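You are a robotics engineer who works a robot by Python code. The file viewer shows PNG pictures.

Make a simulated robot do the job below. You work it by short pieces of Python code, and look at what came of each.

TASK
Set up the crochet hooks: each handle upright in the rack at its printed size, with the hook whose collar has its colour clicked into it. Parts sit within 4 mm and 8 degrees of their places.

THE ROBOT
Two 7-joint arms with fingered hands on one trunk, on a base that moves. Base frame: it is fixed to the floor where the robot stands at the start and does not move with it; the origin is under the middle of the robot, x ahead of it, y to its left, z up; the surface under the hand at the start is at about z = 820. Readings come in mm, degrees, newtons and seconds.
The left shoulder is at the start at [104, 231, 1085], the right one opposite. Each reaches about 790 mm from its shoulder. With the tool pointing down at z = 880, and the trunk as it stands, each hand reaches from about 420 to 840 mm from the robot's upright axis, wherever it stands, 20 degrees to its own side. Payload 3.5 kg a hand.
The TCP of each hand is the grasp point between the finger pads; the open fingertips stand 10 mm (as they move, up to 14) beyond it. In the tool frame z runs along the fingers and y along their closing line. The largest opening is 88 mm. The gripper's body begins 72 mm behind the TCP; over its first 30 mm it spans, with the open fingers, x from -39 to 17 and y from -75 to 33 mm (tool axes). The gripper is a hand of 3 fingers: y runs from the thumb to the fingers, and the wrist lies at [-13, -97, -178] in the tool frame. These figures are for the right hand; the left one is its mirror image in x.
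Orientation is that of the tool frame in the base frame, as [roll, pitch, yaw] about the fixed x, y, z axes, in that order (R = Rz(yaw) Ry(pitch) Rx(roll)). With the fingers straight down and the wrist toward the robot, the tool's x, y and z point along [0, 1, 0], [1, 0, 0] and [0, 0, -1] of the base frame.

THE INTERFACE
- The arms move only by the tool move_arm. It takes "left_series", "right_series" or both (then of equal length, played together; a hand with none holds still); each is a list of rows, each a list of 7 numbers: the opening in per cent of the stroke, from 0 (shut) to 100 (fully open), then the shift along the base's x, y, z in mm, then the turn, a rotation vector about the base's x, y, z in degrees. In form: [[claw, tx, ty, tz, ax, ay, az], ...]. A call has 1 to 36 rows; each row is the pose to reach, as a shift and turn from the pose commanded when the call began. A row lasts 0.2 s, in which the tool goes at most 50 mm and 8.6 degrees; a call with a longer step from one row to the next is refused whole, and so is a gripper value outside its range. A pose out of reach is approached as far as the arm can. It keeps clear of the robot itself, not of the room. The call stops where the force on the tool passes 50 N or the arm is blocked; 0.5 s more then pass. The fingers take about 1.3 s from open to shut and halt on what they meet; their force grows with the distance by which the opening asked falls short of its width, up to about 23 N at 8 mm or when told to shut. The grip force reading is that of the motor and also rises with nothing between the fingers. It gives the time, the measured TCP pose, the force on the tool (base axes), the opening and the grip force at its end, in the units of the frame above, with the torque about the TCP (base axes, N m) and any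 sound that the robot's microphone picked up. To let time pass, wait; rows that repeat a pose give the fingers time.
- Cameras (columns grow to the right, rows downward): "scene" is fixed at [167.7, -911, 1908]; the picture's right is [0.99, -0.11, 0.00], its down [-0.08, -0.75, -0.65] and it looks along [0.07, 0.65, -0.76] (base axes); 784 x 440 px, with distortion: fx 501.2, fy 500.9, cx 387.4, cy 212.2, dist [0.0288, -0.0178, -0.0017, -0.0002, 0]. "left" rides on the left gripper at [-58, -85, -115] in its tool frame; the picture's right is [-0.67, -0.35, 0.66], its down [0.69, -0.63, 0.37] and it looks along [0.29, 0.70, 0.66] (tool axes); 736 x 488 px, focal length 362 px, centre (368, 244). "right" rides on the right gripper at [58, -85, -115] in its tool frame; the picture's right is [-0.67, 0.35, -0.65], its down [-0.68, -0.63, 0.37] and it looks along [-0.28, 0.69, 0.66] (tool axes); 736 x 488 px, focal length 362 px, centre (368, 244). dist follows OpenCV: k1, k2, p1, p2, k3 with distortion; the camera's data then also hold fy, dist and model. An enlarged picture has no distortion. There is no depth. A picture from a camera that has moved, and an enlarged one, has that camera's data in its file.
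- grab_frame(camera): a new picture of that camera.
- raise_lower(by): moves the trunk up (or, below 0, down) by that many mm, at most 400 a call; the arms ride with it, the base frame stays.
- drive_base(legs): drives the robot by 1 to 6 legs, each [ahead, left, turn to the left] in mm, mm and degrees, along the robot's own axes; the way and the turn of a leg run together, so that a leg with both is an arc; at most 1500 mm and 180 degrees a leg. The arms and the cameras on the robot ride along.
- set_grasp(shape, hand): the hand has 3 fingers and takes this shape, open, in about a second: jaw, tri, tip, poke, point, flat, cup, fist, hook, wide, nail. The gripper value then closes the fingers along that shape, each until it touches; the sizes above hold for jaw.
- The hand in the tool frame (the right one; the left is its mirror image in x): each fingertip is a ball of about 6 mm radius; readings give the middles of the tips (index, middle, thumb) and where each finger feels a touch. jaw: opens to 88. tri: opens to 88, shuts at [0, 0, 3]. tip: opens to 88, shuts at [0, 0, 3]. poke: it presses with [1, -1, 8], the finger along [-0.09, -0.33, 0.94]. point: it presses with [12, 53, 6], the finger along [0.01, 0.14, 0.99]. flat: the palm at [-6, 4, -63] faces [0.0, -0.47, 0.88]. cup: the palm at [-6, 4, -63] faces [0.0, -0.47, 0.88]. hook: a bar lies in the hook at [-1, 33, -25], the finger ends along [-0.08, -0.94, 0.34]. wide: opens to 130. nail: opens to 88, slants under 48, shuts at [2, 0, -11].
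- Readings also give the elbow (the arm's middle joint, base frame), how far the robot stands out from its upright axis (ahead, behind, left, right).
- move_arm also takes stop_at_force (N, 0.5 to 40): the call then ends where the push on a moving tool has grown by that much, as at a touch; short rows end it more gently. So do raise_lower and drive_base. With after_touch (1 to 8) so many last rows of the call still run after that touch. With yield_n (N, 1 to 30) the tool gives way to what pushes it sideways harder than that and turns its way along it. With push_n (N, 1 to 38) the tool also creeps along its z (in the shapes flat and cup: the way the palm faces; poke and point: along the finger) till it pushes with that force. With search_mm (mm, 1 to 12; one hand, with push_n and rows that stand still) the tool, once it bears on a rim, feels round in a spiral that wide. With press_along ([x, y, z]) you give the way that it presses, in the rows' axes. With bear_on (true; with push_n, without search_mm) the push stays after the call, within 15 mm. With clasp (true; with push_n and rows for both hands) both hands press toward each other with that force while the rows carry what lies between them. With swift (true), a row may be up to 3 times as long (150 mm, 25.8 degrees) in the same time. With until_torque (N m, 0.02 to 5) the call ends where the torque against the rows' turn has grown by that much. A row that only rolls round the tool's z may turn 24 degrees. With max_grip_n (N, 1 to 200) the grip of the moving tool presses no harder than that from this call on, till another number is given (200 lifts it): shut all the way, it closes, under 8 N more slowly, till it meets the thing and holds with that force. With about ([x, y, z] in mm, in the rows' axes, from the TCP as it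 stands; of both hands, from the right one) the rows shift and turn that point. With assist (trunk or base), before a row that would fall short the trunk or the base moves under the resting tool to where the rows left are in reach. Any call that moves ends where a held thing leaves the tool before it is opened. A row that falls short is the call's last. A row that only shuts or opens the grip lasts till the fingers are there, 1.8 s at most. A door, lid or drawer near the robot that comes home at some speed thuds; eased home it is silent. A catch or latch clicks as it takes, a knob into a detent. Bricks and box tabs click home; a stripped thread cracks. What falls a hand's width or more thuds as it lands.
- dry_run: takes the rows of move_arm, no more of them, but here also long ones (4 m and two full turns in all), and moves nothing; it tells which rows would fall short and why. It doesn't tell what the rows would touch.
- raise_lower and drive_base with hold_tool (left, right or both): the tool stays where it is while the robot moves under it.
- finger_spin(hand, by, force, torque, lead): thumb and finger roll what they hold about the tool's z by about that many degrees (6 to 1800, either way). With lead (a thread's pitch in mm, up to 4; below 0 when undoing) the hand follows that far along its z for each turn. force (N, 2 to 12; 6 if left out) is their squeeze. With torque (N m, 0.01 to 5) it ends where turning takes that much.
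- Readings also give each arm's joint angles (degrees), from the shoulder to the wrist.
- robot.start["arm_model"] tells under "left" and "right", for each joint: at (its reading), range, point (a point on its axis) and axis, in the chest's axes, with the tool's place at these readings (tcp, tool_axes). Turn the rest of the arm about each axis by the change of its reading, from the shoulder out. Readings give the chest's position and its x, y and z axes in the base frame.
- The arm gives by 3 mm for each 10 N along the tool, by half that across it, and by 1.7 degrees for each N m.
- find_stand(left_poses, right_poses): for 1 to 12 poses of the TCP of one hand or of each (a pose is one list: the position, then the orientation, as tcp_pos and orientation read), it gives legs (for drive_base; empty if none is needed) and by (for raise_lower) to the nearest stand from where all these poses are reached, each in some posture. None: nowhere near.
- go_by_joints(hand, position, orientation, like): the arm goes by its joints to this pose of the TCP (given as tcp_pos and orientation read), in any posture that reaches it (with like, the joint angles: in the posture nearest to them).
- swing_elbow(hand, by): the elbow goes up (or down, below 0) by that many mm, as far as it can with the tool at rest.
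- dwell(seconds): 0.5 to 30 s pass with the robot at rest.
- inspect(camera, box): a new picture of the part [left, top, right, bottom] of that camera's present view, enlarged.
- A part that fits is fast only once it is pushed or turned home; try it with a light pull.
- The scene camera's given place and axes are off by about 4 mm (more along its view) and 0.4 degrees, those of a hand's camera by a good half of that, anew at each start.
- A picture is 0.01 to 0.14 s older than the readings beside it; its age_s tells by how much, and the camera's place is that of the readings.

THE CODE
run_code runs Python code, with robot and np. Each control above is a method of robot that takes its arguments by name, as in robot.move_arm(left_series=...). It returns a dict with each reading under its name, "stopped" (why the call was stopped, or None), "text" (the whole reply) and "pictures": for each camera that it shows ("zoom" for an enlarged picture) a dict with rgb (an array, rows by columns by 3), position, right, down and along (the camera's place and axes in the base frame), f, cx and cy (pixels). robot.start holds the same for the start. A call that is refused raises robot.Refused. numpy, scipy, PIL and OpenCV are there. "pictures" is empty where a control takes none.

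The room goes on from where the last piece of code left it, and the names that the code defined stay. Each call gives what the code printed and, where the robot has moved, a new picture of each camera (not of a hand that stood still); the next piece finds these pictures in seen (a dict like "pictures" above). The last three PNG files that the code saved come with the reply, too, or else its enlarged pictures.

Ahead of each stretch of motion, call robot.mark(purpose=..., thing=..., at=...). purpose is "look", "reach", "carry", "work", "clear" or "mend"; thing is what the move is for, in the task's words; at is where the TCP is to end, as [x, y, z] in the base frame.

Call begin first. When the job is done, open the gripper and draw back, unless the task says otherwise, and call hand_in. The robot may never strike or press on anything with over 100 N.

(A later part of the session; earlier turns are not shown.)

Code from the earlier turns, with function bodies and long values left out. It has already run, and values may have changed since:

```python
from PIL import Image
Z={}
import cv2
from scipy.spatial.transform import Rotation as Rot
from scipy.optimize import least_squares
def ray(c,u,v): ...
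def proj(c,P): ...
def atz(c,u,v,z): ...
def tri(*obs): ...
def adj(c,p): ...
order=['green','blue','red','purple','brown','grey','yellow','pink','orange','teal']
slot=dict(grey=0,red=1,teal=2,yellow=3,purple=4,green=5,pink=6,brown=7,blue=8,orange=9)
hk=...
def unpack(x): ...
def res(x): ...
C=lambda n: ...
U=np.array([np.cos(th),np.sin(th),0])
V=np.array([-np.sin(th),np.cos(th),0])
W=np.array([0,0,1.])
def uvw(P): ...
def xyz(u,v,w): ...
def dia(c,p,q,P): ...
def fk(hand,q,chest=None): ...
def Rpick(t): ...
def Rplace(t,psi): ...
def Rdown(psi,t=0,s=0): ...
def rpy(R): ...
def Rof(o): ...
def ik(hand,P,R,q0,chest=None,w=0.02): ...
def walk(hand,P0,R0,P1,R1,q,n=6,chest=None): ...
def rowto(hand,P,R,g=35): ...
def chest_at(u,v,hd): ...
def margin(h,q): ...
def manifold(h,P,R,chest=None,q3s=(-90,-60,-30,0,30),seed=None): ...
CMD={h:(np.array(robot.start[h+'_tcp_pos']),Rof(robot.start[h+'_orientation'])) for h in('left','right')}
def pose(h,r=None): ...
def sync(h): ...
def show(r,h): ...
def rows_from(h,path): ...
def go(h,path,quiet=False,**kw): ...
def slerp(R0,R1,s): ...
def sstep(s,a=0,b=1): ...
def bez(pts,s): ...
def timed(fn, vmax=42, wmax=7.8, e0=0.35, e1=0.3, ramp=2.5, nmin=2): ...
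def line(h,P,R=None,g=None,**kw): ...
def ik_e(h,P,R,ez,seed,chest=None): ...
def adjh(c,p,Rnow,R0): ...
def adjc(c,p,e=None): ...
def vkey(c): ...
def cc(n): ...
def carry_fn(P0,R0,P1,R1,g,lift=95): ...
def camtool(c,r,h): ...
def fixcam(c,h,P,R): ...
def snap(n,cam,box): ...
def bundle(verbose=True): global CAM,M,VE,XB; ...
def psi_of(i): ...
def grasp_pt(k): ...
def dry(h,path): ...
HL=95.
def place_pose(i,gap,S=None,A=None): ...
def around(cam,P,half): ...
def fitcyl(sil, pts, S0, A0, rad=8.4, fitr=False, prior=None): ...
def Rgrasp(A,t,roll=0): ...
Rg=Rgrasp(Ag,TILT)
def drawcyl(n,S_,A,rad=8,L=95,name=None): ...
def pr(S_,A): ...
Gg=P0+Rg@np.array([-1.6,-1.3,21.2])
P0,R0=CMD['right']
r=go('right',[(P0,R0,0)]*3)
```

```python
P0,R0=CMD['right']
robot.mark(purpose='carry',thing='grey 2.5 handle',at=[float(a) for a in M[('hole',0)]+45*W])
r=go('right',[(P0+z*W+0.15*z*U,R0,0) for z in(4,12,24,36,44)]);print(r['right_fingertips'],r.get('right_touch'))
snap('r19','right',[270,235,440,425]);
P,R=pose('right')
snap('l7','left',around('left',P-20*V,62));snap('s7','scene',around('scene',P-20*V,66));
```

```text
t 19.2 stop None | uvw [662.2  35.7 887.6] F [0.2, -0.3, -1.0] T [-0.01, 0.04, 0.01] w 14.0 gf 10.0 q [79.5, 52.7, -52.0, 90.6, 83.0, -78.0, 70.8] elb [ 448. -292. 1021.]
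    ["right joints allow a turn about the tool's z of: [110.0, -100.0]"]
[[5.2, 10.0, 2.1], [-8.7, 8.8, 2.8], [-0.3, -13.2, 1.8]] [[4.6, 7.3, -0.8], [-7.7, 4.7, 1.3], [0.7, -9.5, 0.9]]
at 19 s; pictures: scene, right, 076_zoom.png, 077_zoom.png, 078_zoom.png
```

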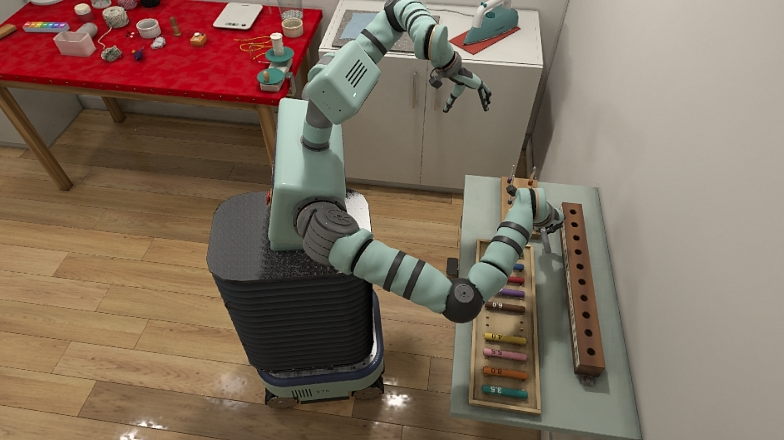

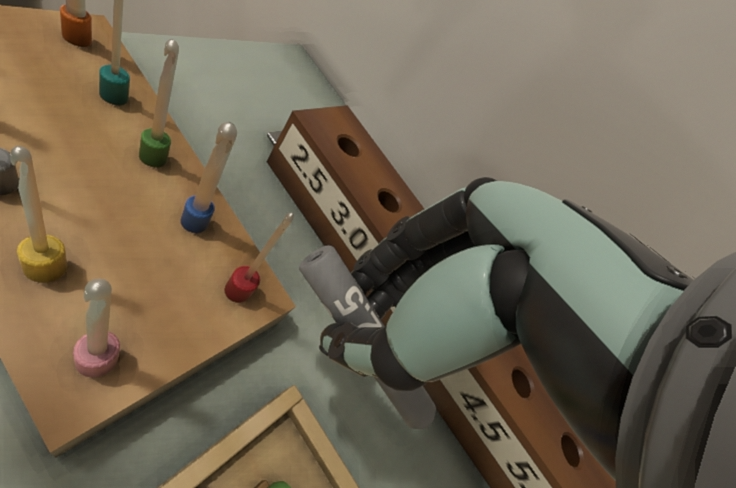

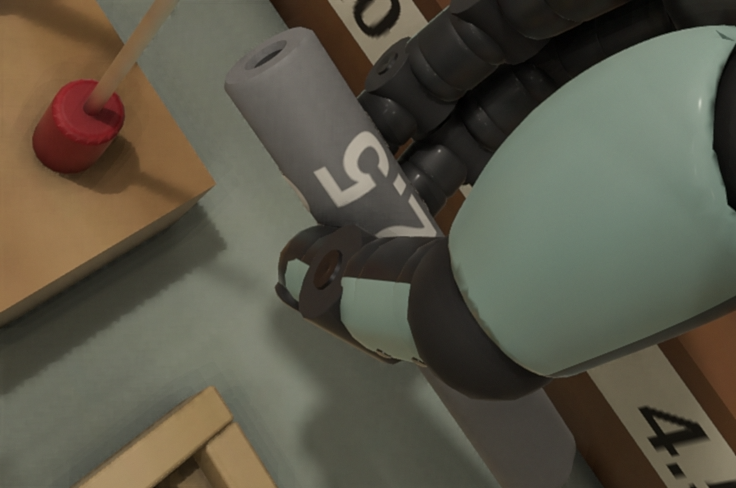

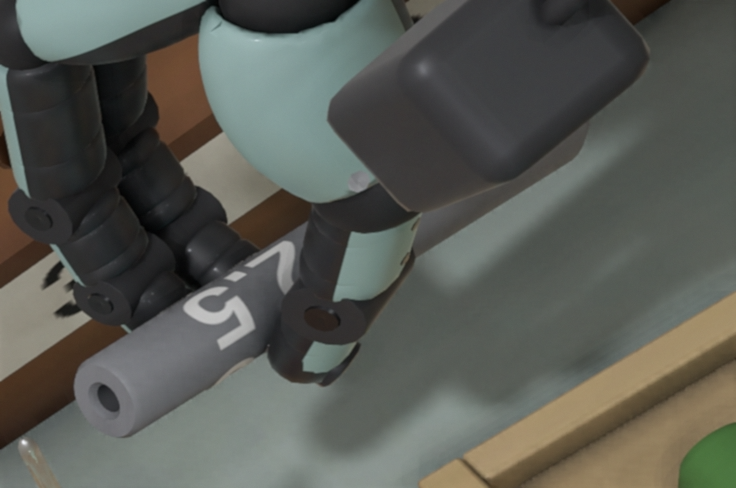

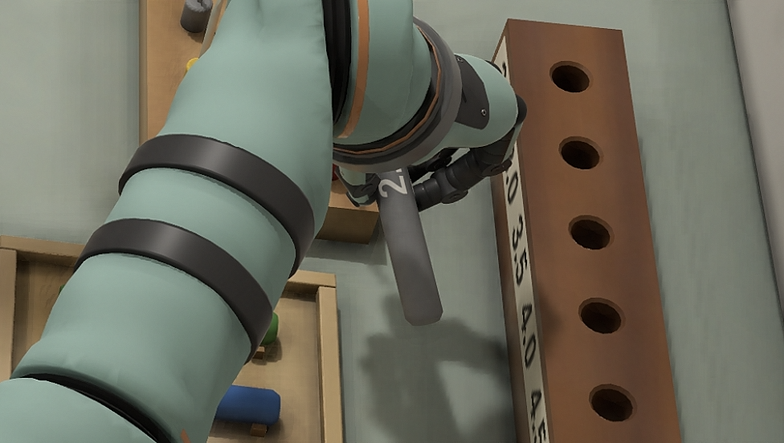

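```python
a,b,s_=cc('l7'),cc('r19'),cc('s7');P,R=Z['r19']['tool']
Sh,Ah,rr,fun=fitcyl([(b,p) for p in[(228,95),(305,205),(430,385),(495,480),(320,50),(395,170),(548,398),(570,440)]]+[(a,p) for p in[(100,353),(300,225),(130,432),(240,365),(430,247),(575,156)]]+[(s_,p) for p in[(382,230),(403,310),(420,215),(441,310)]],[(b,0,(266,56)),(a,0,(104,399)),(s_,95,(424,316))],P+R@[31,0,-3],R@np.array([-1,0,0.]),fitr=True)
print(R.T@(Sh-P),R.T@Ah*100,rr,fun)
S_T,A_T=R.T@(Sh-P),R.T@Ah
print('at grip',S_T+A_T*(S_T[0]/-A_T[0]))
drawcyl('r19',Sh,Ah);drawcyl('l7',Sh,Ah);drawcyl('s7',Sh,Ah)
P1,R1=place_pose(0,8);print(uvw(P1),[uvw(R1[:,j])*100 for j in range(3)],uvw(P1+R1@[-13,-97,-178]))
```

```text
[ 31.7   0.3 -12.2] [-97.2  -8.7  22. ] 7.519484561597956 [ 1.   1.   1.   1.2 -1.3 -1.5 -0.3 -1.   0.8  1.6 -1.1 -0.9 -1.1 -1.3  0.2  0.1  1.7  0.1  0.9  0.9  0.7 -1.  -0.5 -0.6 -0.1 -0.4 -0.3  0.  -0.   0.  -0. ]
at grip [-0.  -2.5 -5. ]
[755.4 132.4 938.9] [array([-6.2, 22.8, 97.2]), array([99.1, -9.9,  8.7]), array([ 11.6,  96.9, -22. ])] [639.4 -33.4 957.1]
at 19 s; pictures: r19.png, l7.png, s7.png
```

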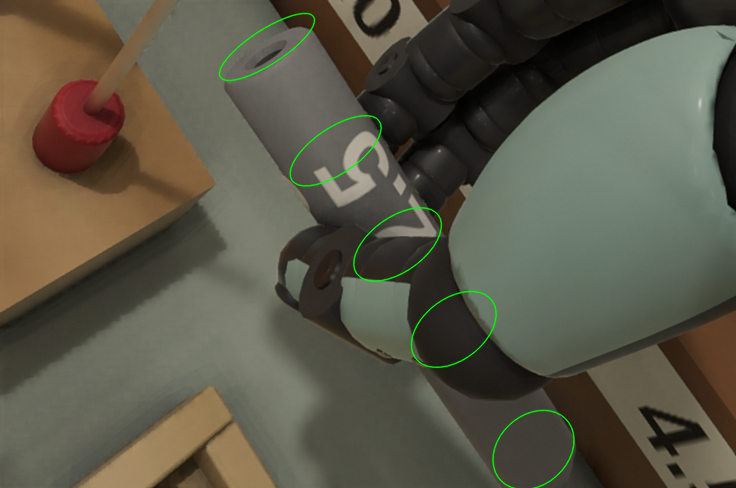

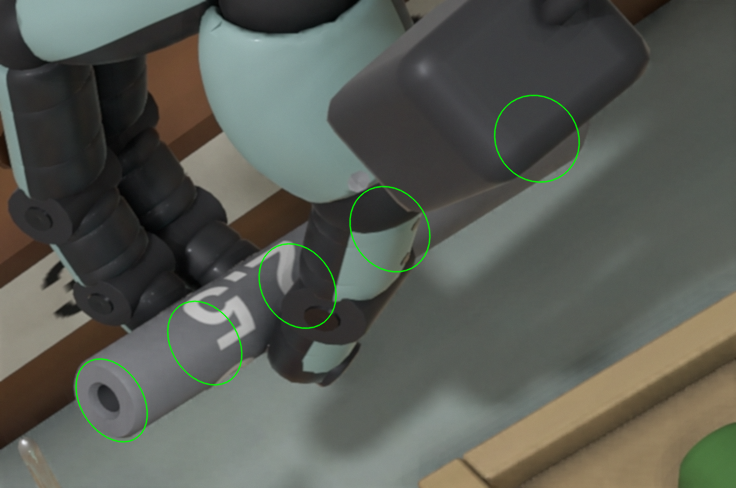

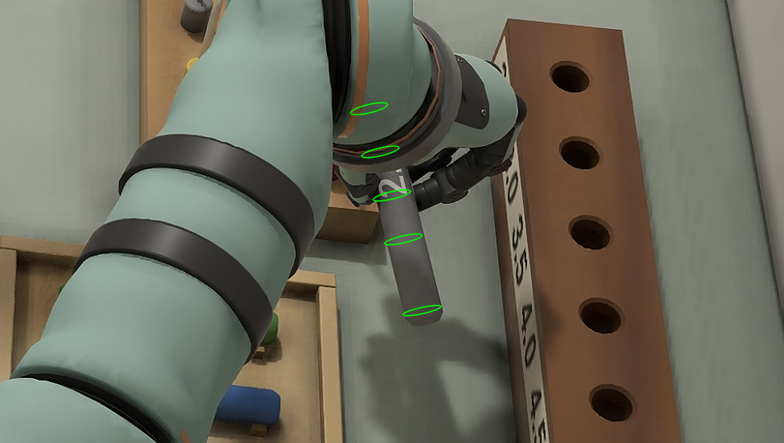

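```python
HS=np.array([(5,13,3,7),(-9,13,3,7),(-2,30,-25,15),(-2,42,-55,17),(-2,25,-80,20),(0,-13,2,8),(0,-22,-20,11),(0,-32,-45,16),(-3,-35,-75,22),(-11,-21,-90,30),(-13,-50,-115,42),(-13,-72,-145,45),(-13,-97,-178,50),(58,-85,-115,25),(30,-65,-110,12)],float)
PLACED={};HOOKS_IN=set(hk);TRAY=set(order)-{'grey'};HTOP=925.;HOOKED=set()
def boxd(p,lo,hi): return np.linalg.norm(np.maximum(0,np.maximum(np.array(lo)-p,p-np.array(hi))))
def clear(h,path,held=None,skip=(),tips=True):
    worst={}
    for j,(P,R,g) in enumerate(path):
        sp=[(P+R@(s[:3]*([1,1,1] if h=='right' else [-1,1,1])),s[3],'h%d'%n) for n,s in enumerate(HS) if tips or n not in(0,1,5)]
        if held is not None: sp+=[(P+R@(held[0]+s*held[1]),held[3],'obj') for s in held[2]]
        for c,rr,nm in sp:
            p=uvw(c);d={'rack':boxd(p,(726,-318,800),(780,162,869.5)),'block':boxd(p,(564,56,800),(669,270,843.5)),'wall':853-p[0],'tray':boxd(p,(496,-417,800),(650,22,844 if TRAY else 835))}
            for k in HOOKS_IN:
                q=uvw(M[('col',k)]);d['hook_'+k]=boxd(p,(q[0],q[1],843),(q[0],q[1],910))-4
            for k in PLACED:
                q=uvw(M[('hole',slot[k])]);d['hd_'+k]=boxd(p,(q[0],q[1],860),(q[0],q[1],HTOP-6+(68 if k in HOOKED else 0)))-8
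            for k,v in d.items():
                if k in skip: continue
                if k not in worst or v-rr<worst[k][0]: worst[k]=(round(float(v-rr)),j,nm)
    return sorted(worst.items(),key=lambda a:a[1][0])[:5]
def heldH(): return (S_T,A_T,(8,30,50,70,87),8)
P0,R0=CMD['right']
path=timed(lambda s:(bez([P0,P0+70*W+15*U-10*V,P1+45*W-10*V,P1],s),slerp(R0,R1,sstep(s,0.05,0.9)),0))
print(len(path),clear('right',path,heldH()),clear('right',[(P1-33*W,R1,0)]));print(dry('right',path+[(P1-40*W,R1,0)]))
```

```text
13 [('rack', (8, 12, 'obj')), ('hook_red', (14, 0, 'obj')), ('tray', (42, 0, 'obj')), ('wall', (45, 12, 'h3')), ('block', (50, 0, 'h0'))] [('rack', (13, 0, 'h10')), ('hook_red', (26, 0, 'h10')), ('tray', (30, 0, 'h12')), ('block', (40, 0, 'h10')), ('wall', (45, 0, 'h3'))]
every row is in reach
at 19 s; pictures: scene
```

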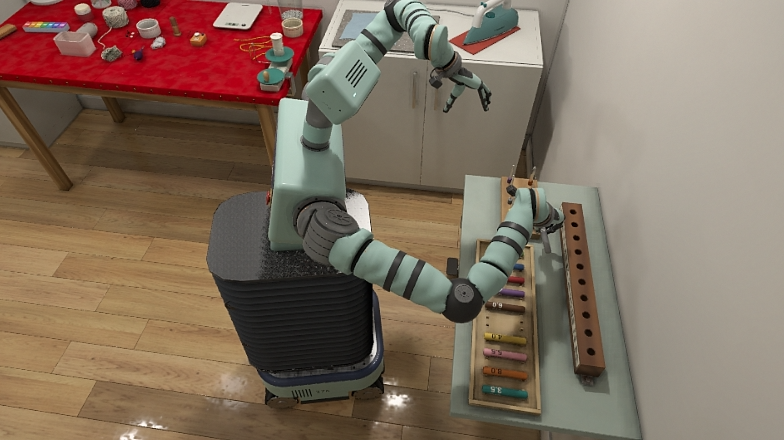

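```python
r=go('right',path);print(r['right_fingertips'],r.get('right_touch'))
Pc=M[('hole',0)]+40*W
snap('r20','right',[240,225,500,488]);snap('l8','left',around('left',Pc,62));snap('s8','scene',around('scene',Pc,66))
P,R=pose('right')
for n in('r20','l8','s8'): print(n,proj(cc(n),[P+R@S_T,P+R@(S_T+HL*A_T),M[('hole',0)],M[('hole',1)]]));drawcyl(n,P+R@S_T,R@A_T)
```

```text
t 22.8 stop None | uvw [756.1 132.2 940.5] F [-0.3, 0.0, 0.0] T [0.0, -0.01, -0.07] w 14.2 gf 10.1 q [65.3, 30.4, -29.2, 69.1, 54.3, -23.6, 83.6] elb [ 425. -222.  920.]
    ["right joints allow a turn about the tool's z of: [90.0, -60.0]"]
[[5.2, 8.3, 2.0], [-8.7, 8.8, 2.8], [-0.3, -13.2, 1.8]] [[4.6, 5.7, -0.8], [-9.3, 4.7, 1.3], [-0.6, -9.0, 0.9]]
r20 [[268.2  51.9]
 [464.7 351.4]
 [477.1 376.6]
 [665.1 377.4]]
l8 [[224.   49.5]
 [432.7 323.5]
 [448.5 350.8]
 [631.6 216.5]]
s8 [[435.8 119.9]
 [374.8 266.4]
 [367.8 278.9]
 [377.7 355.4]]
at 23 s; pictures: scene, right, r20.png, l8.png, s8.png
```

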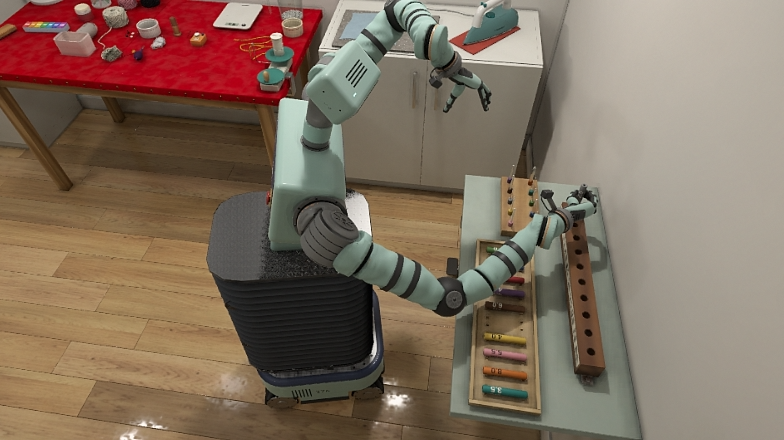

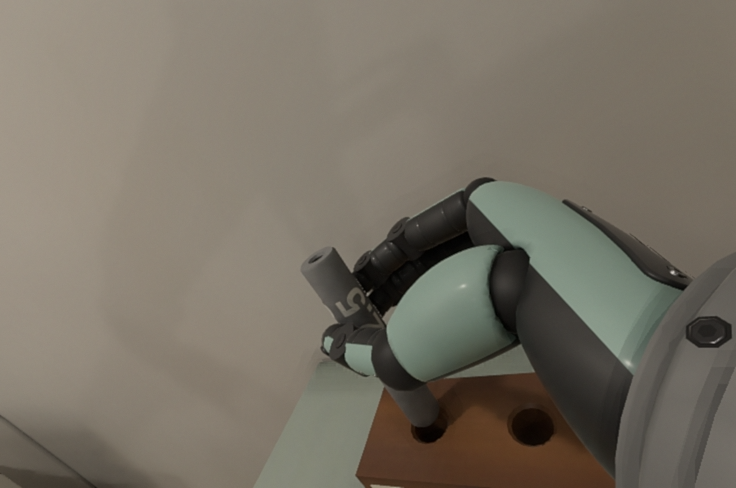

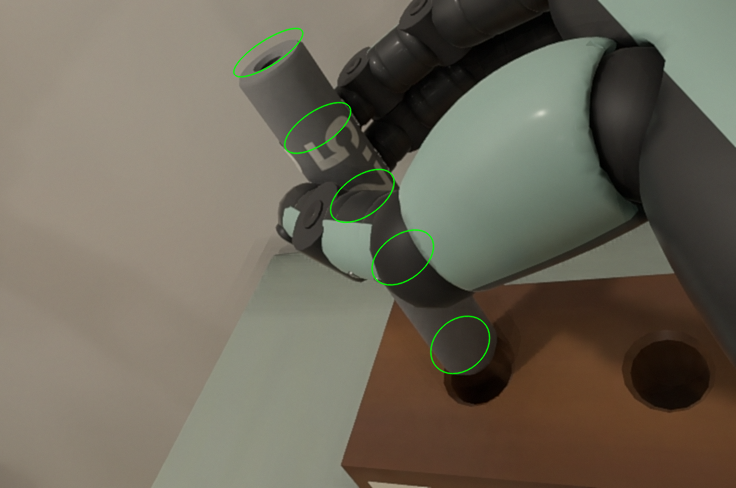

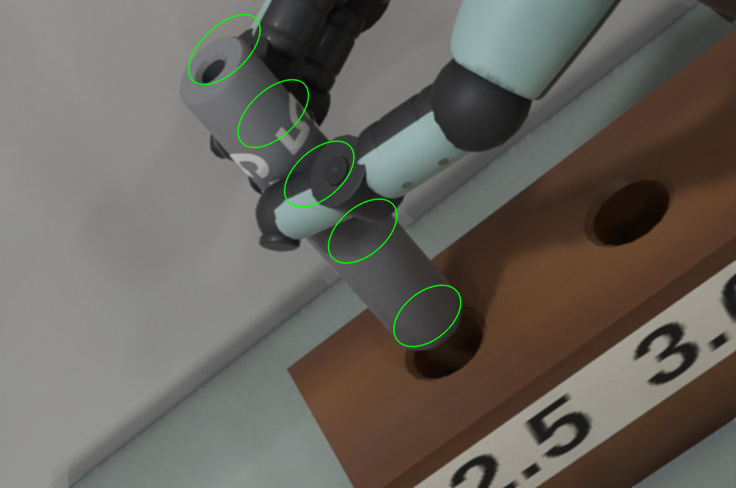

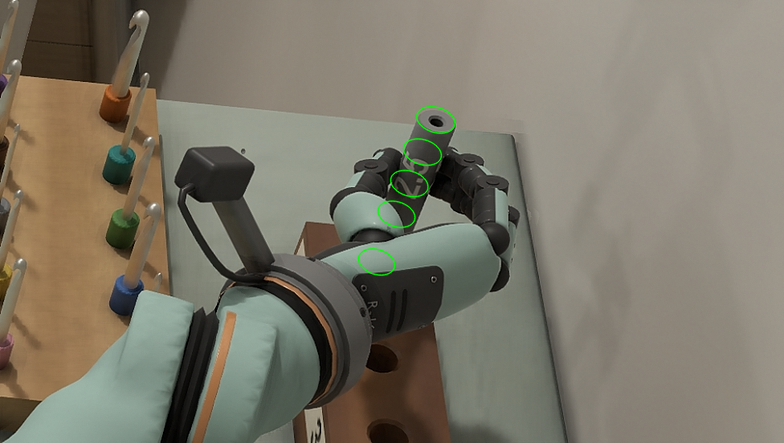

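```python
REG={}
def cc(n):
    if n in REG: return REG[n]
    c=Z[n];return adjc(c,CAM[n[0]],VE.get((n[0],vkey(c))))
def register(n,pts):
    REG.pop(n,None);c=cc(n)
    def f(x): return np.r_[(proj(adj(c,np.r_[x,0,0,0]),[M[k] for k,_ in pts])-np.array([p for _,p in pts])).ravel()/1.5,x/1.5]
    s=least_squares(f,np.zeros(3));REG[n]=adj(c,np.r_[s.x,0,0,0]);print(n,'shift',uvw(s.x),s.fun[:-3]*1.5)
register('r20',[(('hole',0),(477,371)),(('hole',1),(667,371))]);register('l8',[(('hole',0),(445,346)),(('hole',1),(629,210))])
a,b,s_=cc('l8'),cc('r20'),cc('s8')
Sh,Ah,rr,fun=fitcyl([(b,p) for p in[(240,85),(285,150),(400,303),(432,350),(303,52),(345,112),(475,298),(492,325)]]+[(a,p) for p in[(183,102),(240,170),(315,248),(395,335),(245,42),(310,125),(400,222),(455,290)]]+[(s_,p) for p in[(416,120),(403,155),(454,128),(422,205)]],[(b,0,(267,62)),(a,0,(211,71)),(s_,0,(436,121))],P+R@S_T,R@A_T,fitr=True)
H0=M[('hole',0)]
print('top',uvw(Sh-H0),'bottom',uvw(Sh+HL*Ah-H0),rr,fun)
for n in('r20','l8'): drawcyl(n,Sh,Ah)
print('hole dia',dia(b,(623,371),(712,371),M[('hole',1)]),dia(b,(631,374),(709,374),M[('hole',1)]))
```

```text
r20 shift [-0.7  0.6 -1.2] [ 0.8  0.2 -0.8  0.2]
l8 shift [-0.8  0.1 -1.2] [ 0.5 -0.6 -0.3  0.8]
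top [ 2.8  4.7 99.7] bottom [ 1.7 -0.9  4.9] 7.77162127236002 [-0.5  0.1 -0.2  0.3 -0.5 -0.3  0.3 -0.  -0.1  0.6  0.1  0.   0.5 -0.4  0.5 -0.   0.  -0.3  0.1 -0.1 -0.1 -0.1 -0.3  0.1  0.1  0.1  0.1  0.1  0.2  0.   0.
 -0.  -0. ]
hole dia 18.3894358108579 16.062011249547755
at 23 s; pictures: r20.png, l8.png
```

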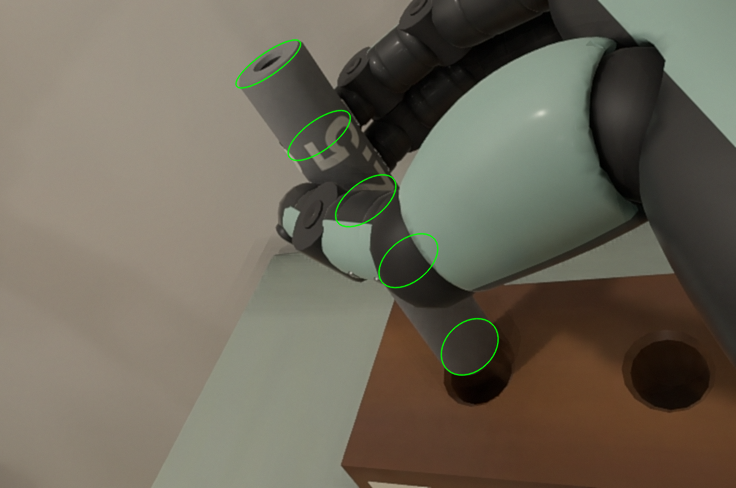

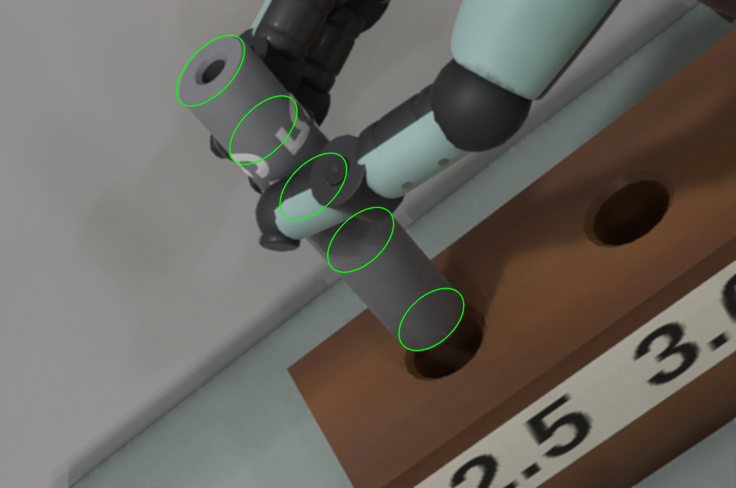

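```python
def rot_to(a,b):
    ax=np.cross(a,b);n=np.linalg.norm(ax);return Rot.from_rotvec(ax/max(n,1e-9)*np.arctan2(n,a@b)).as_matrix()
def insert_path(i,Sh,Ah,depth,g=0):
    P0,R0=CMD['right'];B=Sh+HL*Ah;Q=rot_to(Ah,-W);H=M[('hole',i)]
    def at(z): return (H+z*W+Q@(P0-B),Q@R0,g)
    gap=(B-H)[2];zs=[min(gap-1,3.5),0,-4]+list(np.arange(-9,-depth,-5))+[-depth]
    return [at(z) for z in zs]
path=insert_path(0,Sh,Ah,30);print(clear('right',path),uvw(path[-1][0]))
r=go('right',path,stop_at_force=5);print(r['right_fingertips'],r.get('right_touch'))
snap('l9','left',around('left',Pc,62));
```

```text
[('rack', (7, 8, 'h9')), ('tray', (17, 8, 'h12')), ('hook_red', (27, 8, 'h10')), ('block', (33, 8, 'h10')), ('wall', (48, 8, 'h3'))] [753.  129.5 904.3]
t 25.1 stop None | uvw [754.1 129.7 903.4] F [0.3, 0.8, 0.1] T [-0.01, 0.01, 0.02] w 14.2 gf 10.0 q [63.3, 30.5, -33.8, 65.4, 57.9, -11.4, 76.9] elb [ 417. -224.  905.]
    ["right joints allow a turn about the tool's z of: [90.0, -50.0]"]
[[5.2, 8.3, 2.0], [-8.7, 8.8, 2.8], [-0.3, -13.2, 1.8]] [[5.4, 6.8, -0.7], [-8.4, 5.4, 0.8], [-1.2, -9.3, 1.1]]
at 25 s; pictures: scene, right, 088_zoom.png
```

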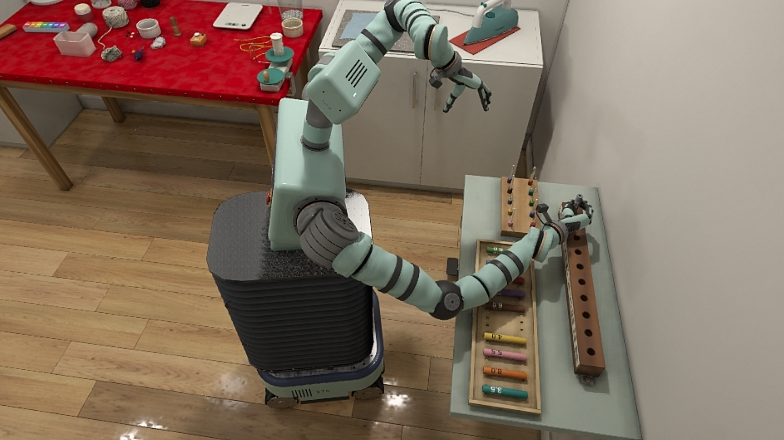

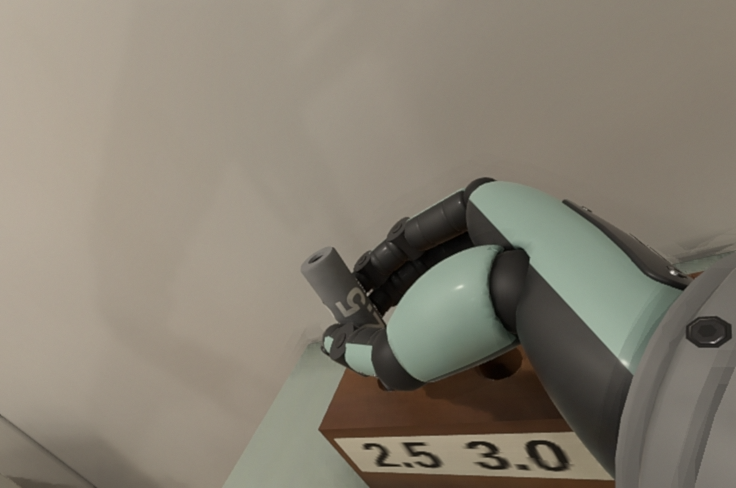

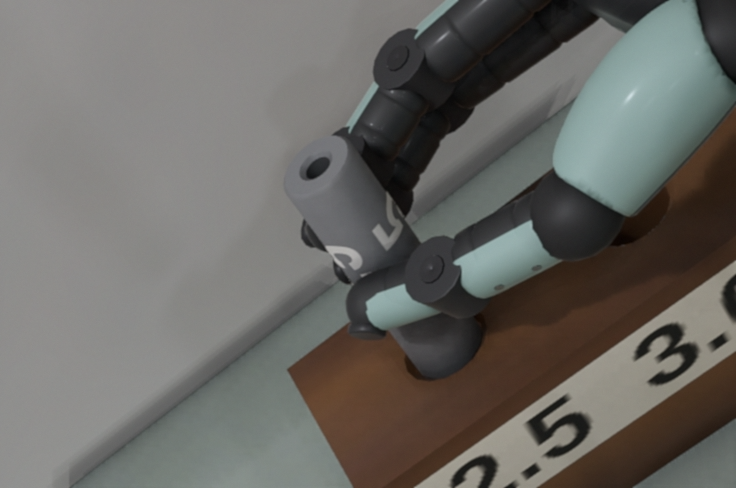

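```python
TILT=2;Rp=Rgrasp(U,TILT,2)
ZG=838.2
def grasp_pt(k): p=M[('sock',k)]+24*U;p[2]=ZG;return p
def fetch_path(k,above=14):
    P0,R0=CMD['right'];G=grasp_pt(k);back=-R0[:,2].copy();back[2]=0;back/=np.linalg.norm(back)
    P1=G+above*W
    return timed(lambda s:(bez([P0,P0+75*back+25*W,P1+95*W,P1],s),slerp(R0,Rp,sstep(s,0.1,0.9)),34),e0=0.3,e1=0.35)
PLACED['grey']=1
path=fetch_path('red');print(len(path),clear('right',path,tips=False),dry('right',path))
for P,R,g in path[:5]: print(uvw(P-CMD['right'][0]))
```

```text
19 [('rack', (11, 0, 'h9')), ('tray', (16, 18, 'h6')), ('hd_grey', (19, 0, 'h6')), ('hook_red', (35, 0, 'h10')), ('block', (41, 0, 'h10'))] every row is in reach
[ -2.7 -11.6   3.7]
[-12.3 -33.    9.3]
[-28.3 -57.4  14.2]
[-42.1 -75.1  16.9]
[-54.3 -89.4  18.5]
at 25 s; pictures: scene
```

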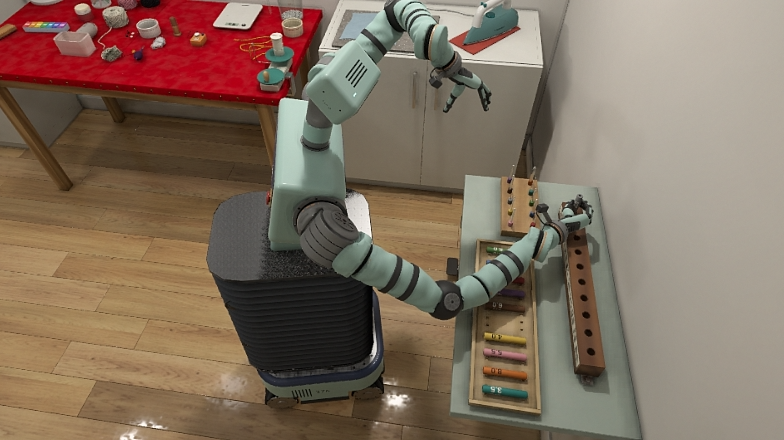

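```python
def fl(P): return [float(a) for a in P]
def fetch_path(k,above=14):
    P0,R0=CMD['right'];G=grasp_pt(k);back=-R0[:,2].copy();back[2]=0;back/=np.linalg.norm(back)
    P1=G+above*W
    return timed(lambda s:(bez([P0,P0+45*back+14*W,P0+75*back+45*W-25*U,P1+95*W,P1],s),slerp(R0,Rp,sstep(s,0.12,0.92)),34),e0=0.3,e1=0.35)
def release(k):
    P0,R0=CMD['right'];robot.mark(purpose='clear',thing=k+' handle',at=fl(P0))
    r=go('right',[(P0,R0,34)]);PLACED[k]=1;return r
size=dict(grey='2.5',red='3.0',teal='3.5',yellow='4.0',purple='4.5',green='5.0',pink='5.5',brown='6.0',blue='7.0',orange='8.0')
r=release('grey')
k='red';G=grasp_pt(k)
path=fetch_path(k);print(len(path),clear('right',path,tips=False))
robot.mark(purpose='reach',thing='red 3.0 handle',at=fl(G))
r=go('right',path)
r=go('right',[(G+z*W,Rp,34) for z in(9,4.5,1,-1.5)],stop_at_force=2.5);print(r['right_fingertips'],r.get('right_touch'))
snap('r21','right',[270,235,440,425]);snap('l10','left',around('left',Pc,62));
P,R=pose('right');print(proj(cc('r21'),M[('sock',k)]))
```

```text
t 26.6 stop None | uvw [754.1 129.8 903.6] F [0.4, 0.5, -0.5] T [0.02, -0.03, 0.02] w 30.8 gf 0.0 q [63.3, 30.5, -33.8, 65.4, 57.9, -11.4, 76.9] elb [ 418. -223.  905.]
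    ["right joints allow a turn about the tool's z of: [90.0, -50.0]"]
19 [('rack', (11, 0, 'h9')), ('tray', (16, 18, 'h6')), ('hd_grey', (18, 0, 'h6')), ('hook_red', (35, 0, 'h10')), ('block', (42, 0, 'h10'))]
t 31.5 stop None | uvw [550.9 -97.3 853.5] F [0.2, 0.7, 1.2] T [0.01, 0.0, -0.01] w 29.1 gf 0.1 q [123.1, 80.6, -129.1, 107.2, -36.3, 35.1, 96.9] elb [ 379. -373. 1182.]
    ["right joints allow a turn about the tool's z of: [20.0, -320.0]"]
t 33.0 stop stopped in row 4 (right hand): the force on the tool changed by as much as was asked; the commanded pose now lies on the row's line, as far along as the tool got | uvw [550.  -97.1 839.3] F [0.0, 0.8, 0.8] T [-0.07, 0.0, -0.01] w 28.7 gf 0.0 q [120.5, 79.7, -128.2, 106.7, -35.4, 33.5, 95.9] elb [ 387. -374. 1178.]
    ["right joints allow a turn about the tool's z of: [20.0, -320.0]", "stopped in row 4 (right hand): the force on the tool changed by as much as was asked; the commanded pose now lies on the row's line, as far along as the tool got"]
[[5.1, 20.8, 2.9], [-8.9, 19.8, 2.9], [0.5, -21.0, 2.6]] [None, None, [3.1, -23.6, 9.8]]
[[249.5 119.3]]
at 33 s; pictures: scene, right, 095_zoom.png, 096_zoom.png
```

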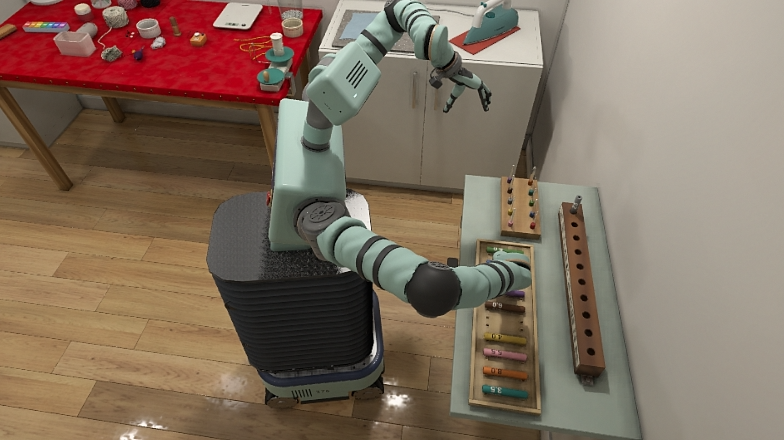

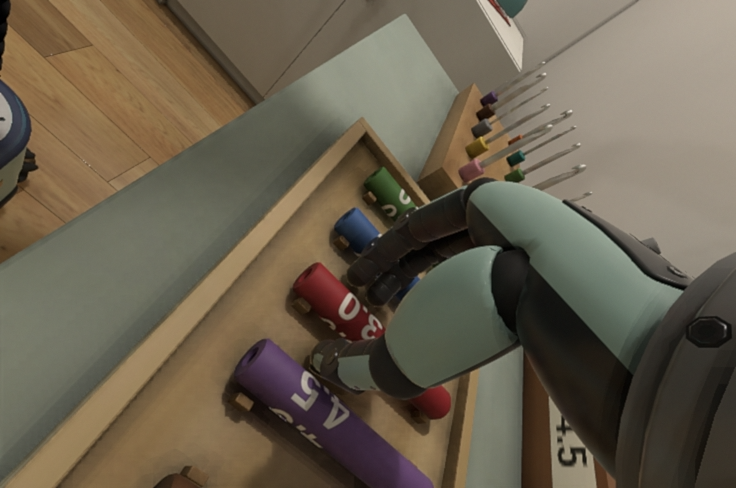

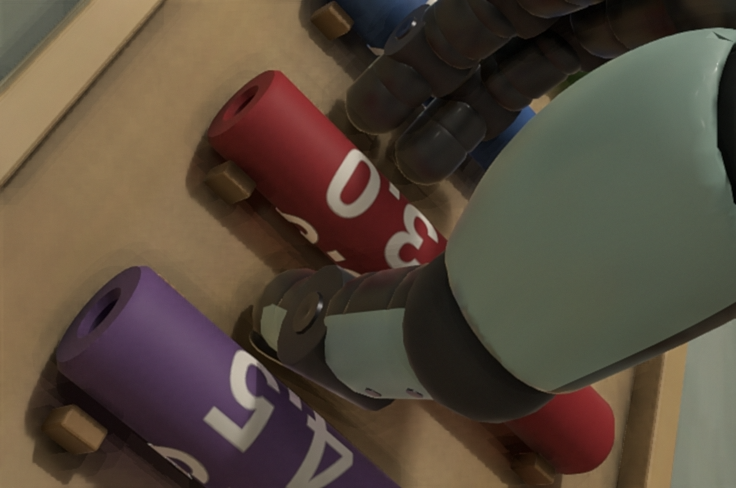

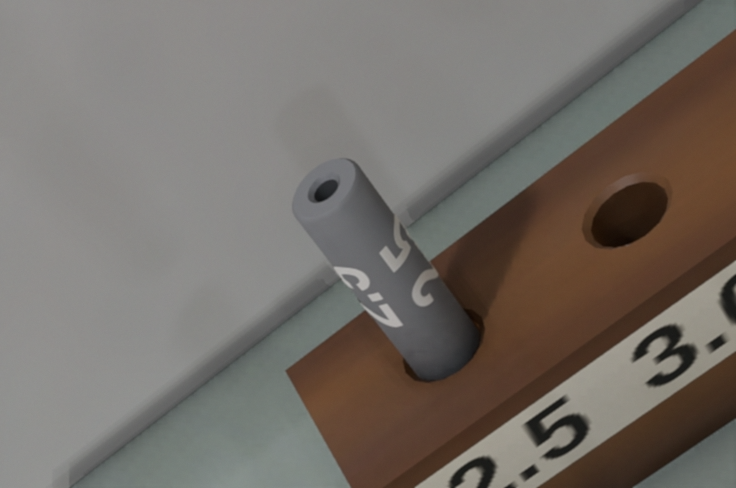

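```python
register('l10',[(('hole',0),(443,348)),(('hole',1),(628,211))])
o,d=ray(cc('l10'),324,190);H0=M[('hole',0)]
A_=np.stack([d,-W],1);t,*_=np.linalg.lstsq(A_,H0-o,rcond=None);print('top above rack',t[1],'miss',uvw(o+t[0]*d-H0-t[1]*W))
CMD['right']=(np.r_[G[:2],838.9],Rp)
Rp=Rgrasp(U,TILT,0.5);Gk=np.r_[G[:2],838.0]-1.0*U
r=go('right',[(Gk,Rp,26),(Gk,Rp,0),(Gk,Rp,0),(Gk,Rp,0),(Gk,Rp,0)],max_grip_n=10);print(r['right_fingertips'],r.get('right_touch'))
snap('r22','right',[270,235,440,425]);
```

```text
l10 shift [-0.5  0.3 -1.4] [ 1.1 -1.  -0.8  1.2]
top above rack 59.117809596889884 miss [-0.   0.4 -0. ]
t 34.8 stop None | uvw [549.9 -97.1 837.9] F [-0.5, 0.1, 0.2] T [-0.01, -0.03, 0.04] w 12.9 gf 10.1 q [122.3, 78.8, -130.2, 107.1, -36.9, 33.0, 98.1] elb [ 389. -367. 1181.]
    ["right joints allow a turn about the tool's z of: [20.0, -320.0]"]
[[4.8, 12.1, 2.4], [-9.5, 11.7, 3.1], [-0.4, -10.9, 2.3]] [[5.0, 7.6, 2.8], [-9.6, 8.1, 3.0], [0.6, -7.9, 2.2]]
at 35 s; pictures: scene, right, 099_zoom.png
```

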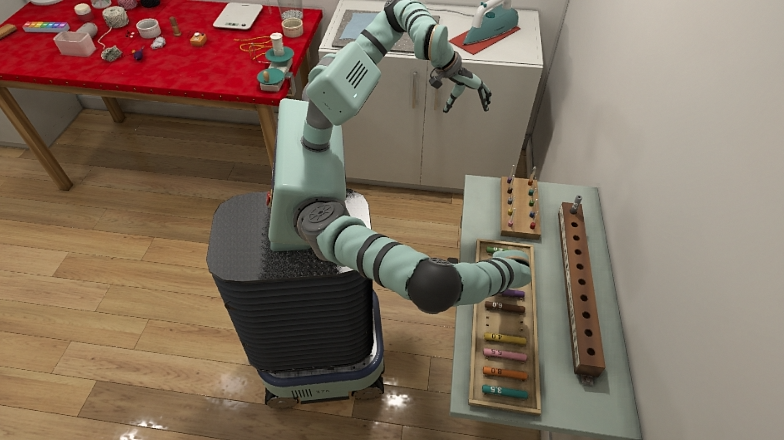

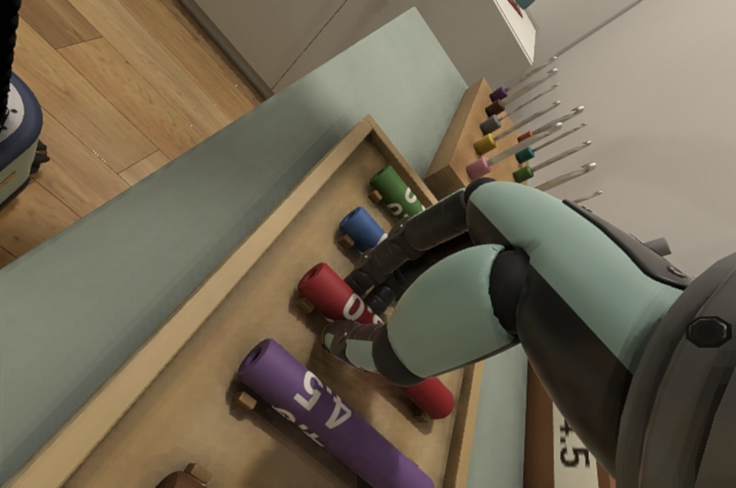

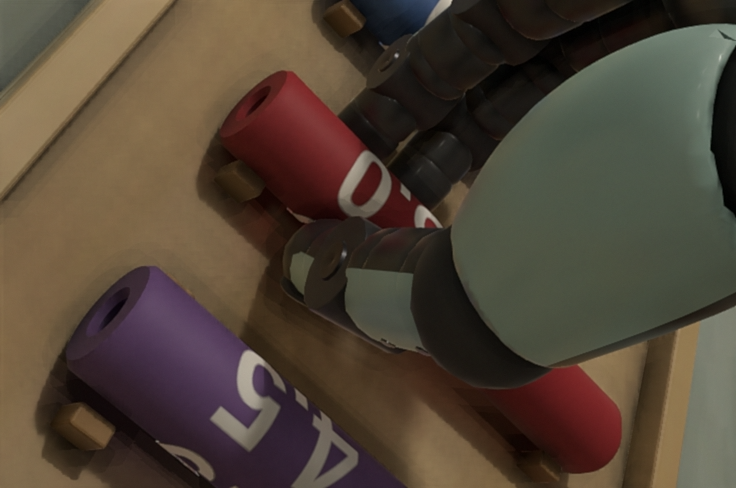

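```python
P0,R0=CMD['right']
robot.mark(purpose='carry',thing='red 3.0 handle',at=fl(M[('hole',1)]+45*W))
r=go('right',[(P0+z*W,R0,0) for z in(2,5,9,13,17,20)]);print(r['right_fingertips'],r.get('right_touch'))
snap('r23','right',[270,235,440,425]);
Image.fromarray(np.concatenate([Z['r22']['rgb'][:,180:680],Z['r23']['rgb'][:,180:680]],1)).save('cmp.png')
```

```text
t 36.3 stop None | uvw [551.1 -96.5 857.9] F [-0.5, -0.5, -0.8] T [-0.01, 0.02, 0.01] w 12.9 gf 9.9 q [123.0, 81.1, -126.7, 107.8, -43.1, 36.9, 103.0] elb [ 379. -375. 1182.]
    ["right joints allow a turn about the tool's z of: [20.0, -320.0]"]
[[4.8, 12.1, 2.4], [-9.5, 11.7, 3.1], [-0.4, -10.9, 2.3]] [[5.5, 7.9, 2.6], [-8.8, 8.2, 2.9], [0.2, -7.0, 2.2]]
at 36 s; pictures: scene, right, cmp.png
```

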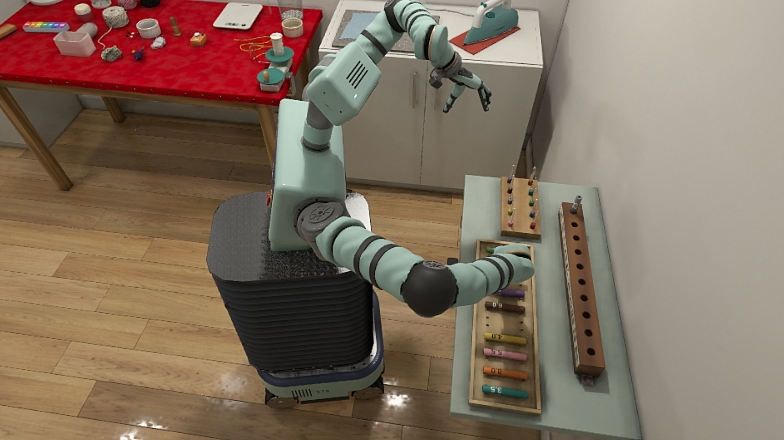

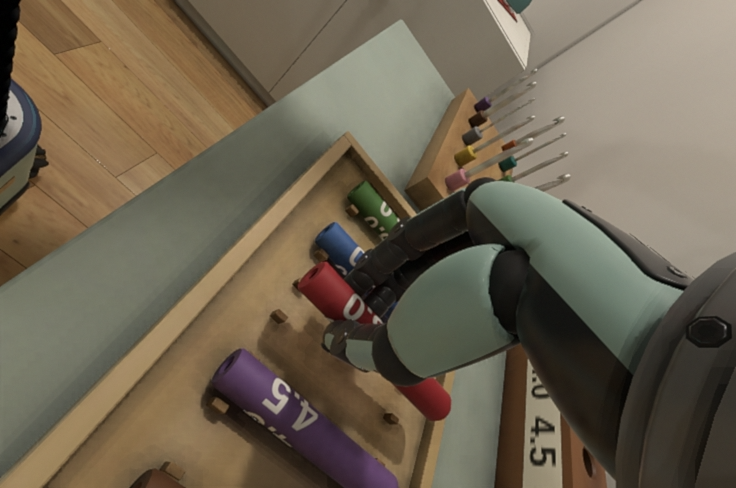

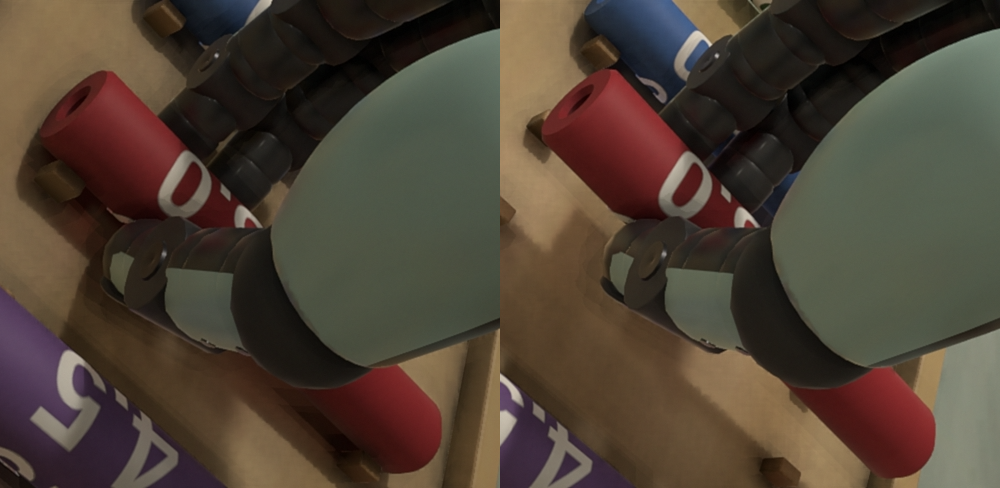

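```python
from scipy.ndimage import map_coordinates, gaussian_filter, gaussian_filter1d
HR=7.8;HTOP=928.6
def lab(n):
    im=gaussian_filter(np.log(Z[n]['rgb'].astype(float)+12),(1,1,0))
    L=im.mean(2);return np.stack([0.45*L,im[...,0]-L,im[...,1]-L,im[...,2]-L],-1)
def samp(im,p): return np.stack([map_coordinates(im[...,j],[p[...,1]-.5,p[...,0]-.5],order=1,mode='nearest') for j in range(im.shape[2])],-1)
def outline(c,S_,A,spec,rad,L):
    # 3D outline points and outward directions
    v=S_+40*A-c['position'];n=np.cross(A,v);n/=np.linalg.norm(n);m=np.cross(n,A);m*=np.sign(m@v);o=[]
    for it in spec:
        if it[0]=='side': o.append((S_+it[1]*A+it[2]*rad*n,it[2]*n))
        elif it[0]=='top': a=np.radians(it[1]);d=np.cos(a)*m+np.sin(a)*n;o.append((S_+(rad-.5)*d,d-0.7*np.cos(a)*A))
        elif it[0]=='end': a=np.radians(it[1]);d=-np.cos(a)*m+np.sin(a)*n;o.append((S_+(L-2)*A+(rad-.2)*d,d+0.7*np.cos(a)*A))
    return np.array([a for a,b in o]),np.array([b for a,b in o])
def autocyl(views,S_,A,prior=None,rad=None,L=None,refs=(8,),reach=(3.5,2,1)):
    rad=rad or HR;L=L or HL;ims={n:lab(n) for n in views};S0=S_.copy()
    for rng_ in reach:
        E={}
        for n,spec in views.items():
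            c=cc(n);X,D=outline(c,S_,A,spec,rad,L);p=proj(c,X);q=proj(c,X+D*.5)-p;q/=np.linalg.norm(q,axis=1)[:,None]
            sc=c['f']/((X-c['position'])@c['along']);ts=np.linspace(-1,1,41)
            pp=p[:,None]+q[:,None]*(ts[None,:]*rng_*sc[:,None])[...,None]
            dl=np.maximum(1.5,.3*sc)[:,None,None]*q[:,None]
            fi,fo=samp(ims[n],pp-dl),samp(ims[n],pp+dl)
            ref=np.median(samp(ims[n],proj(c,[S_+(s+e)*A for s in refs for e in(-1,0,1)])),0)
            di=np.linalg.norm((fi-ref)[...,1:],axis=-1)/(0.35*np.linalg.norm(ref[1:])+.06)
            g=np.linalg.norm(fi-fo,axis=-1)*np.exp(-.5*di**2)*np.exp(-.3*ts**2)
            j=g.argmax(1);e=pp[np.arange(len(j)),j];gm=g.max(1)
            ok=(gm>.025)&(j>0)&(j<40)&(e[:,0]>3)&(e[:,1]>3)&(e[:,0]<ims[n].shape[1]-3)&(e[:,1]<ims[n].shape[0]-3)
            E[n]=(c,spec,e,q,sc,ok)
        B=np.linalg.svd(A[None])[2][1:];Sb,Ab=S_,A
        def un(x): a=Ab+x[3]*B[0]/50+x[4]*B[1]/50;return Sb+x[:3],a/np.linalg.norm(a)
        def f(x):
            s,a=un(x);o=[]
            for n,(c,spec,e,q,sc,ok) in E.items():
                X,_=outline(c,s,a,spec,rad,L);o+=list((((proj(c,X)-e)*q).sum(1)/sc*ok)/.3)
            return np.r_[o,(s-S0)/8,prior(s,a) if prior else []]
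        sol=least_squares(f,np.zeros(5),loss='cauchy');S_,A=un(sol.x)
    global LASTE;LASTE=E
    return S_,A,float(np.median(np.abs(sol.fun[:sum(len(s) for s in views.values())]))*.3)
def sides(*ss): return [('side',s,e) for s in ss for e in(1,-1)]
TOPS=[('top',a) for a in(-60,-40,-20,0,20,40,60)];ENDS=[('end',a) for a in(-60,-40,-20,0,20,40,60)]
SPEC_R=sides(2,5,8,11,14,78,81,84,87,90)+TOPS+ENDS
def overlay(ns,S_,A,name='ov.png',rad=None,L=None,marks=(),crop=None):
    out=[];B=np.linalg.svd(A[None])[2][1:];rad=rad or HR;L=L or HL
    for n in ns:
        c=cc(n);im=np.ascontiguousarray(Z[n]['rgb']).copy()
        for s in(0,L-2):
            p=proj(c,[S_+s*A+rad*(np.cos(t)*B[0]+np.sin(t)*B[1]) for t in np.linspace(0,6.2832,40)])
            cv2.polylines(im,[np.round((p-.5)*16).astype(np.int32)],False,(0,255,0),1,cv2.LINE_AA,4)
        if n in LASTE:
            for e,ok in zip(LASTE[n][2],LASTE[n][5]):
                if ok: cv2.circle(im,(int(e[0]),int(e[1])),1,(0,255,255),-1)
        for P_,rr_ in marks:
            p=proj(c,[P_+rr_*(np.cos(t)*U+np.sin(t)*V) for t in np.linspace(0,6.2832,40)])
            cv2.polylines(im,[np.round((p-.5)*16).astype(np.int32)],False,(255,255,0),1,cv2.LINE_AA,4)
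        u=int(np.clip(proj(c,S_+L/2*A)[0,0]-230,0,im.shape[1]-460));im=im[:,u:u+460]
        out.append(np.pad(im,((0,488-im.shape[0]),(0,0),(0,0))))
    Image.fromarray(np.concatenate(out,1)).save(name)
def grip_prior(P,R,r):
    ft=np.array(r['right_fingertips']);y0=((ft[0,1]*.65+ft[1,1]*.35)+ft[2,1])/2
    def pr(s,a):
        s=R.T@(s-P);a=R.T@a;g=s+a*(s[0]/-a[0]);return [(g[1]-y0)/.5,(g[2]-2.4)/1.5,(a[1])/.04,(a[2]-.06)/.06]
    return pr
P,R=Z['r23']['tool']
Sh,Ah,e=autocyl({'r23':SPEC_R},P+R@[25,0,1.5],R@np.array([-.998,0,.06]),grip_prior(P,R,r))
S_T,A_T=R.T@(Sh-P),R.T@Ah;print(S_T,A_T*100,e,'end',S_T+HL*A_T);overlay(['r23'],Sh,Ah)
def carry_path(i,gap=8):
    P0,R0=CMD['right'];P1,R1=place_pose(i,gap)
    return timed(lambda s:(bez([P0,np.r_[P0[:2],965],P1+35*W-25*V-10*U,P1],s),slerp(R0,R1,sstep(s,0.04,0.92)),0))
TRAY.discard('red')
for psi in(60,70,82,92):
    psi_of=lambda i:psi
    path=carry_path(1);ins=[(path[-1][0]-33*W,path[-1][1],0)]
    print(psi,len(path),clear('right',path,heldH())[:3],clear('right',ins)[:3],dry('right',path+ins))
```

```text
[24.5  0.5 -0.2] [-99.7  -0.8   8. ] 0.06873982964497777 end [-70.2  -0.2   7.4]
60 21 [('rack', (8, 20, 'obj')), ('tray', (16, 0, 'obj')), ('hd_grey', (30, 20, 'obj'))] [('tray', (21, 0, 'h12')), ('hd_grey', (25, 0, 'h5')), ('rack', (26, 0, 'h9'))] every row is in reach
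70 21 [('rack', (8, 20, 'obj')), ('tray', (15, 0, 'obj')), ('hd_grey', (30, 20, 'obj'))] [('rack', (19, 0, 'h9')), ('tray', (21, 0, 'h12')), ('hd_grey', (27, 0, 'h5'))] every row is in reach
82 20 [('rack', (8, 19, 'obj')), ('tray', (15, 0, 'obj')), ('hd_grey', (30, 19, 'obj'))] [('rack', (12, 0, 'h9')), ('tray', (21, 0, 'h12')), ('hd_grey', (30, 0, 'h5'))] every row is in reach
92 19 [('rack', (8, 18, 'obj')), ('tray', (15, 0, 'obj')), ('hd_grey', (30, 18, 'obj'))] [('rack', (4, 0, 'h10')), ('tray', (22, 0, 'h12')), ('hd_grey', (31, 0, 'h0'))] every row is in reach
at 36 s; pictures: scene, ov.png
```

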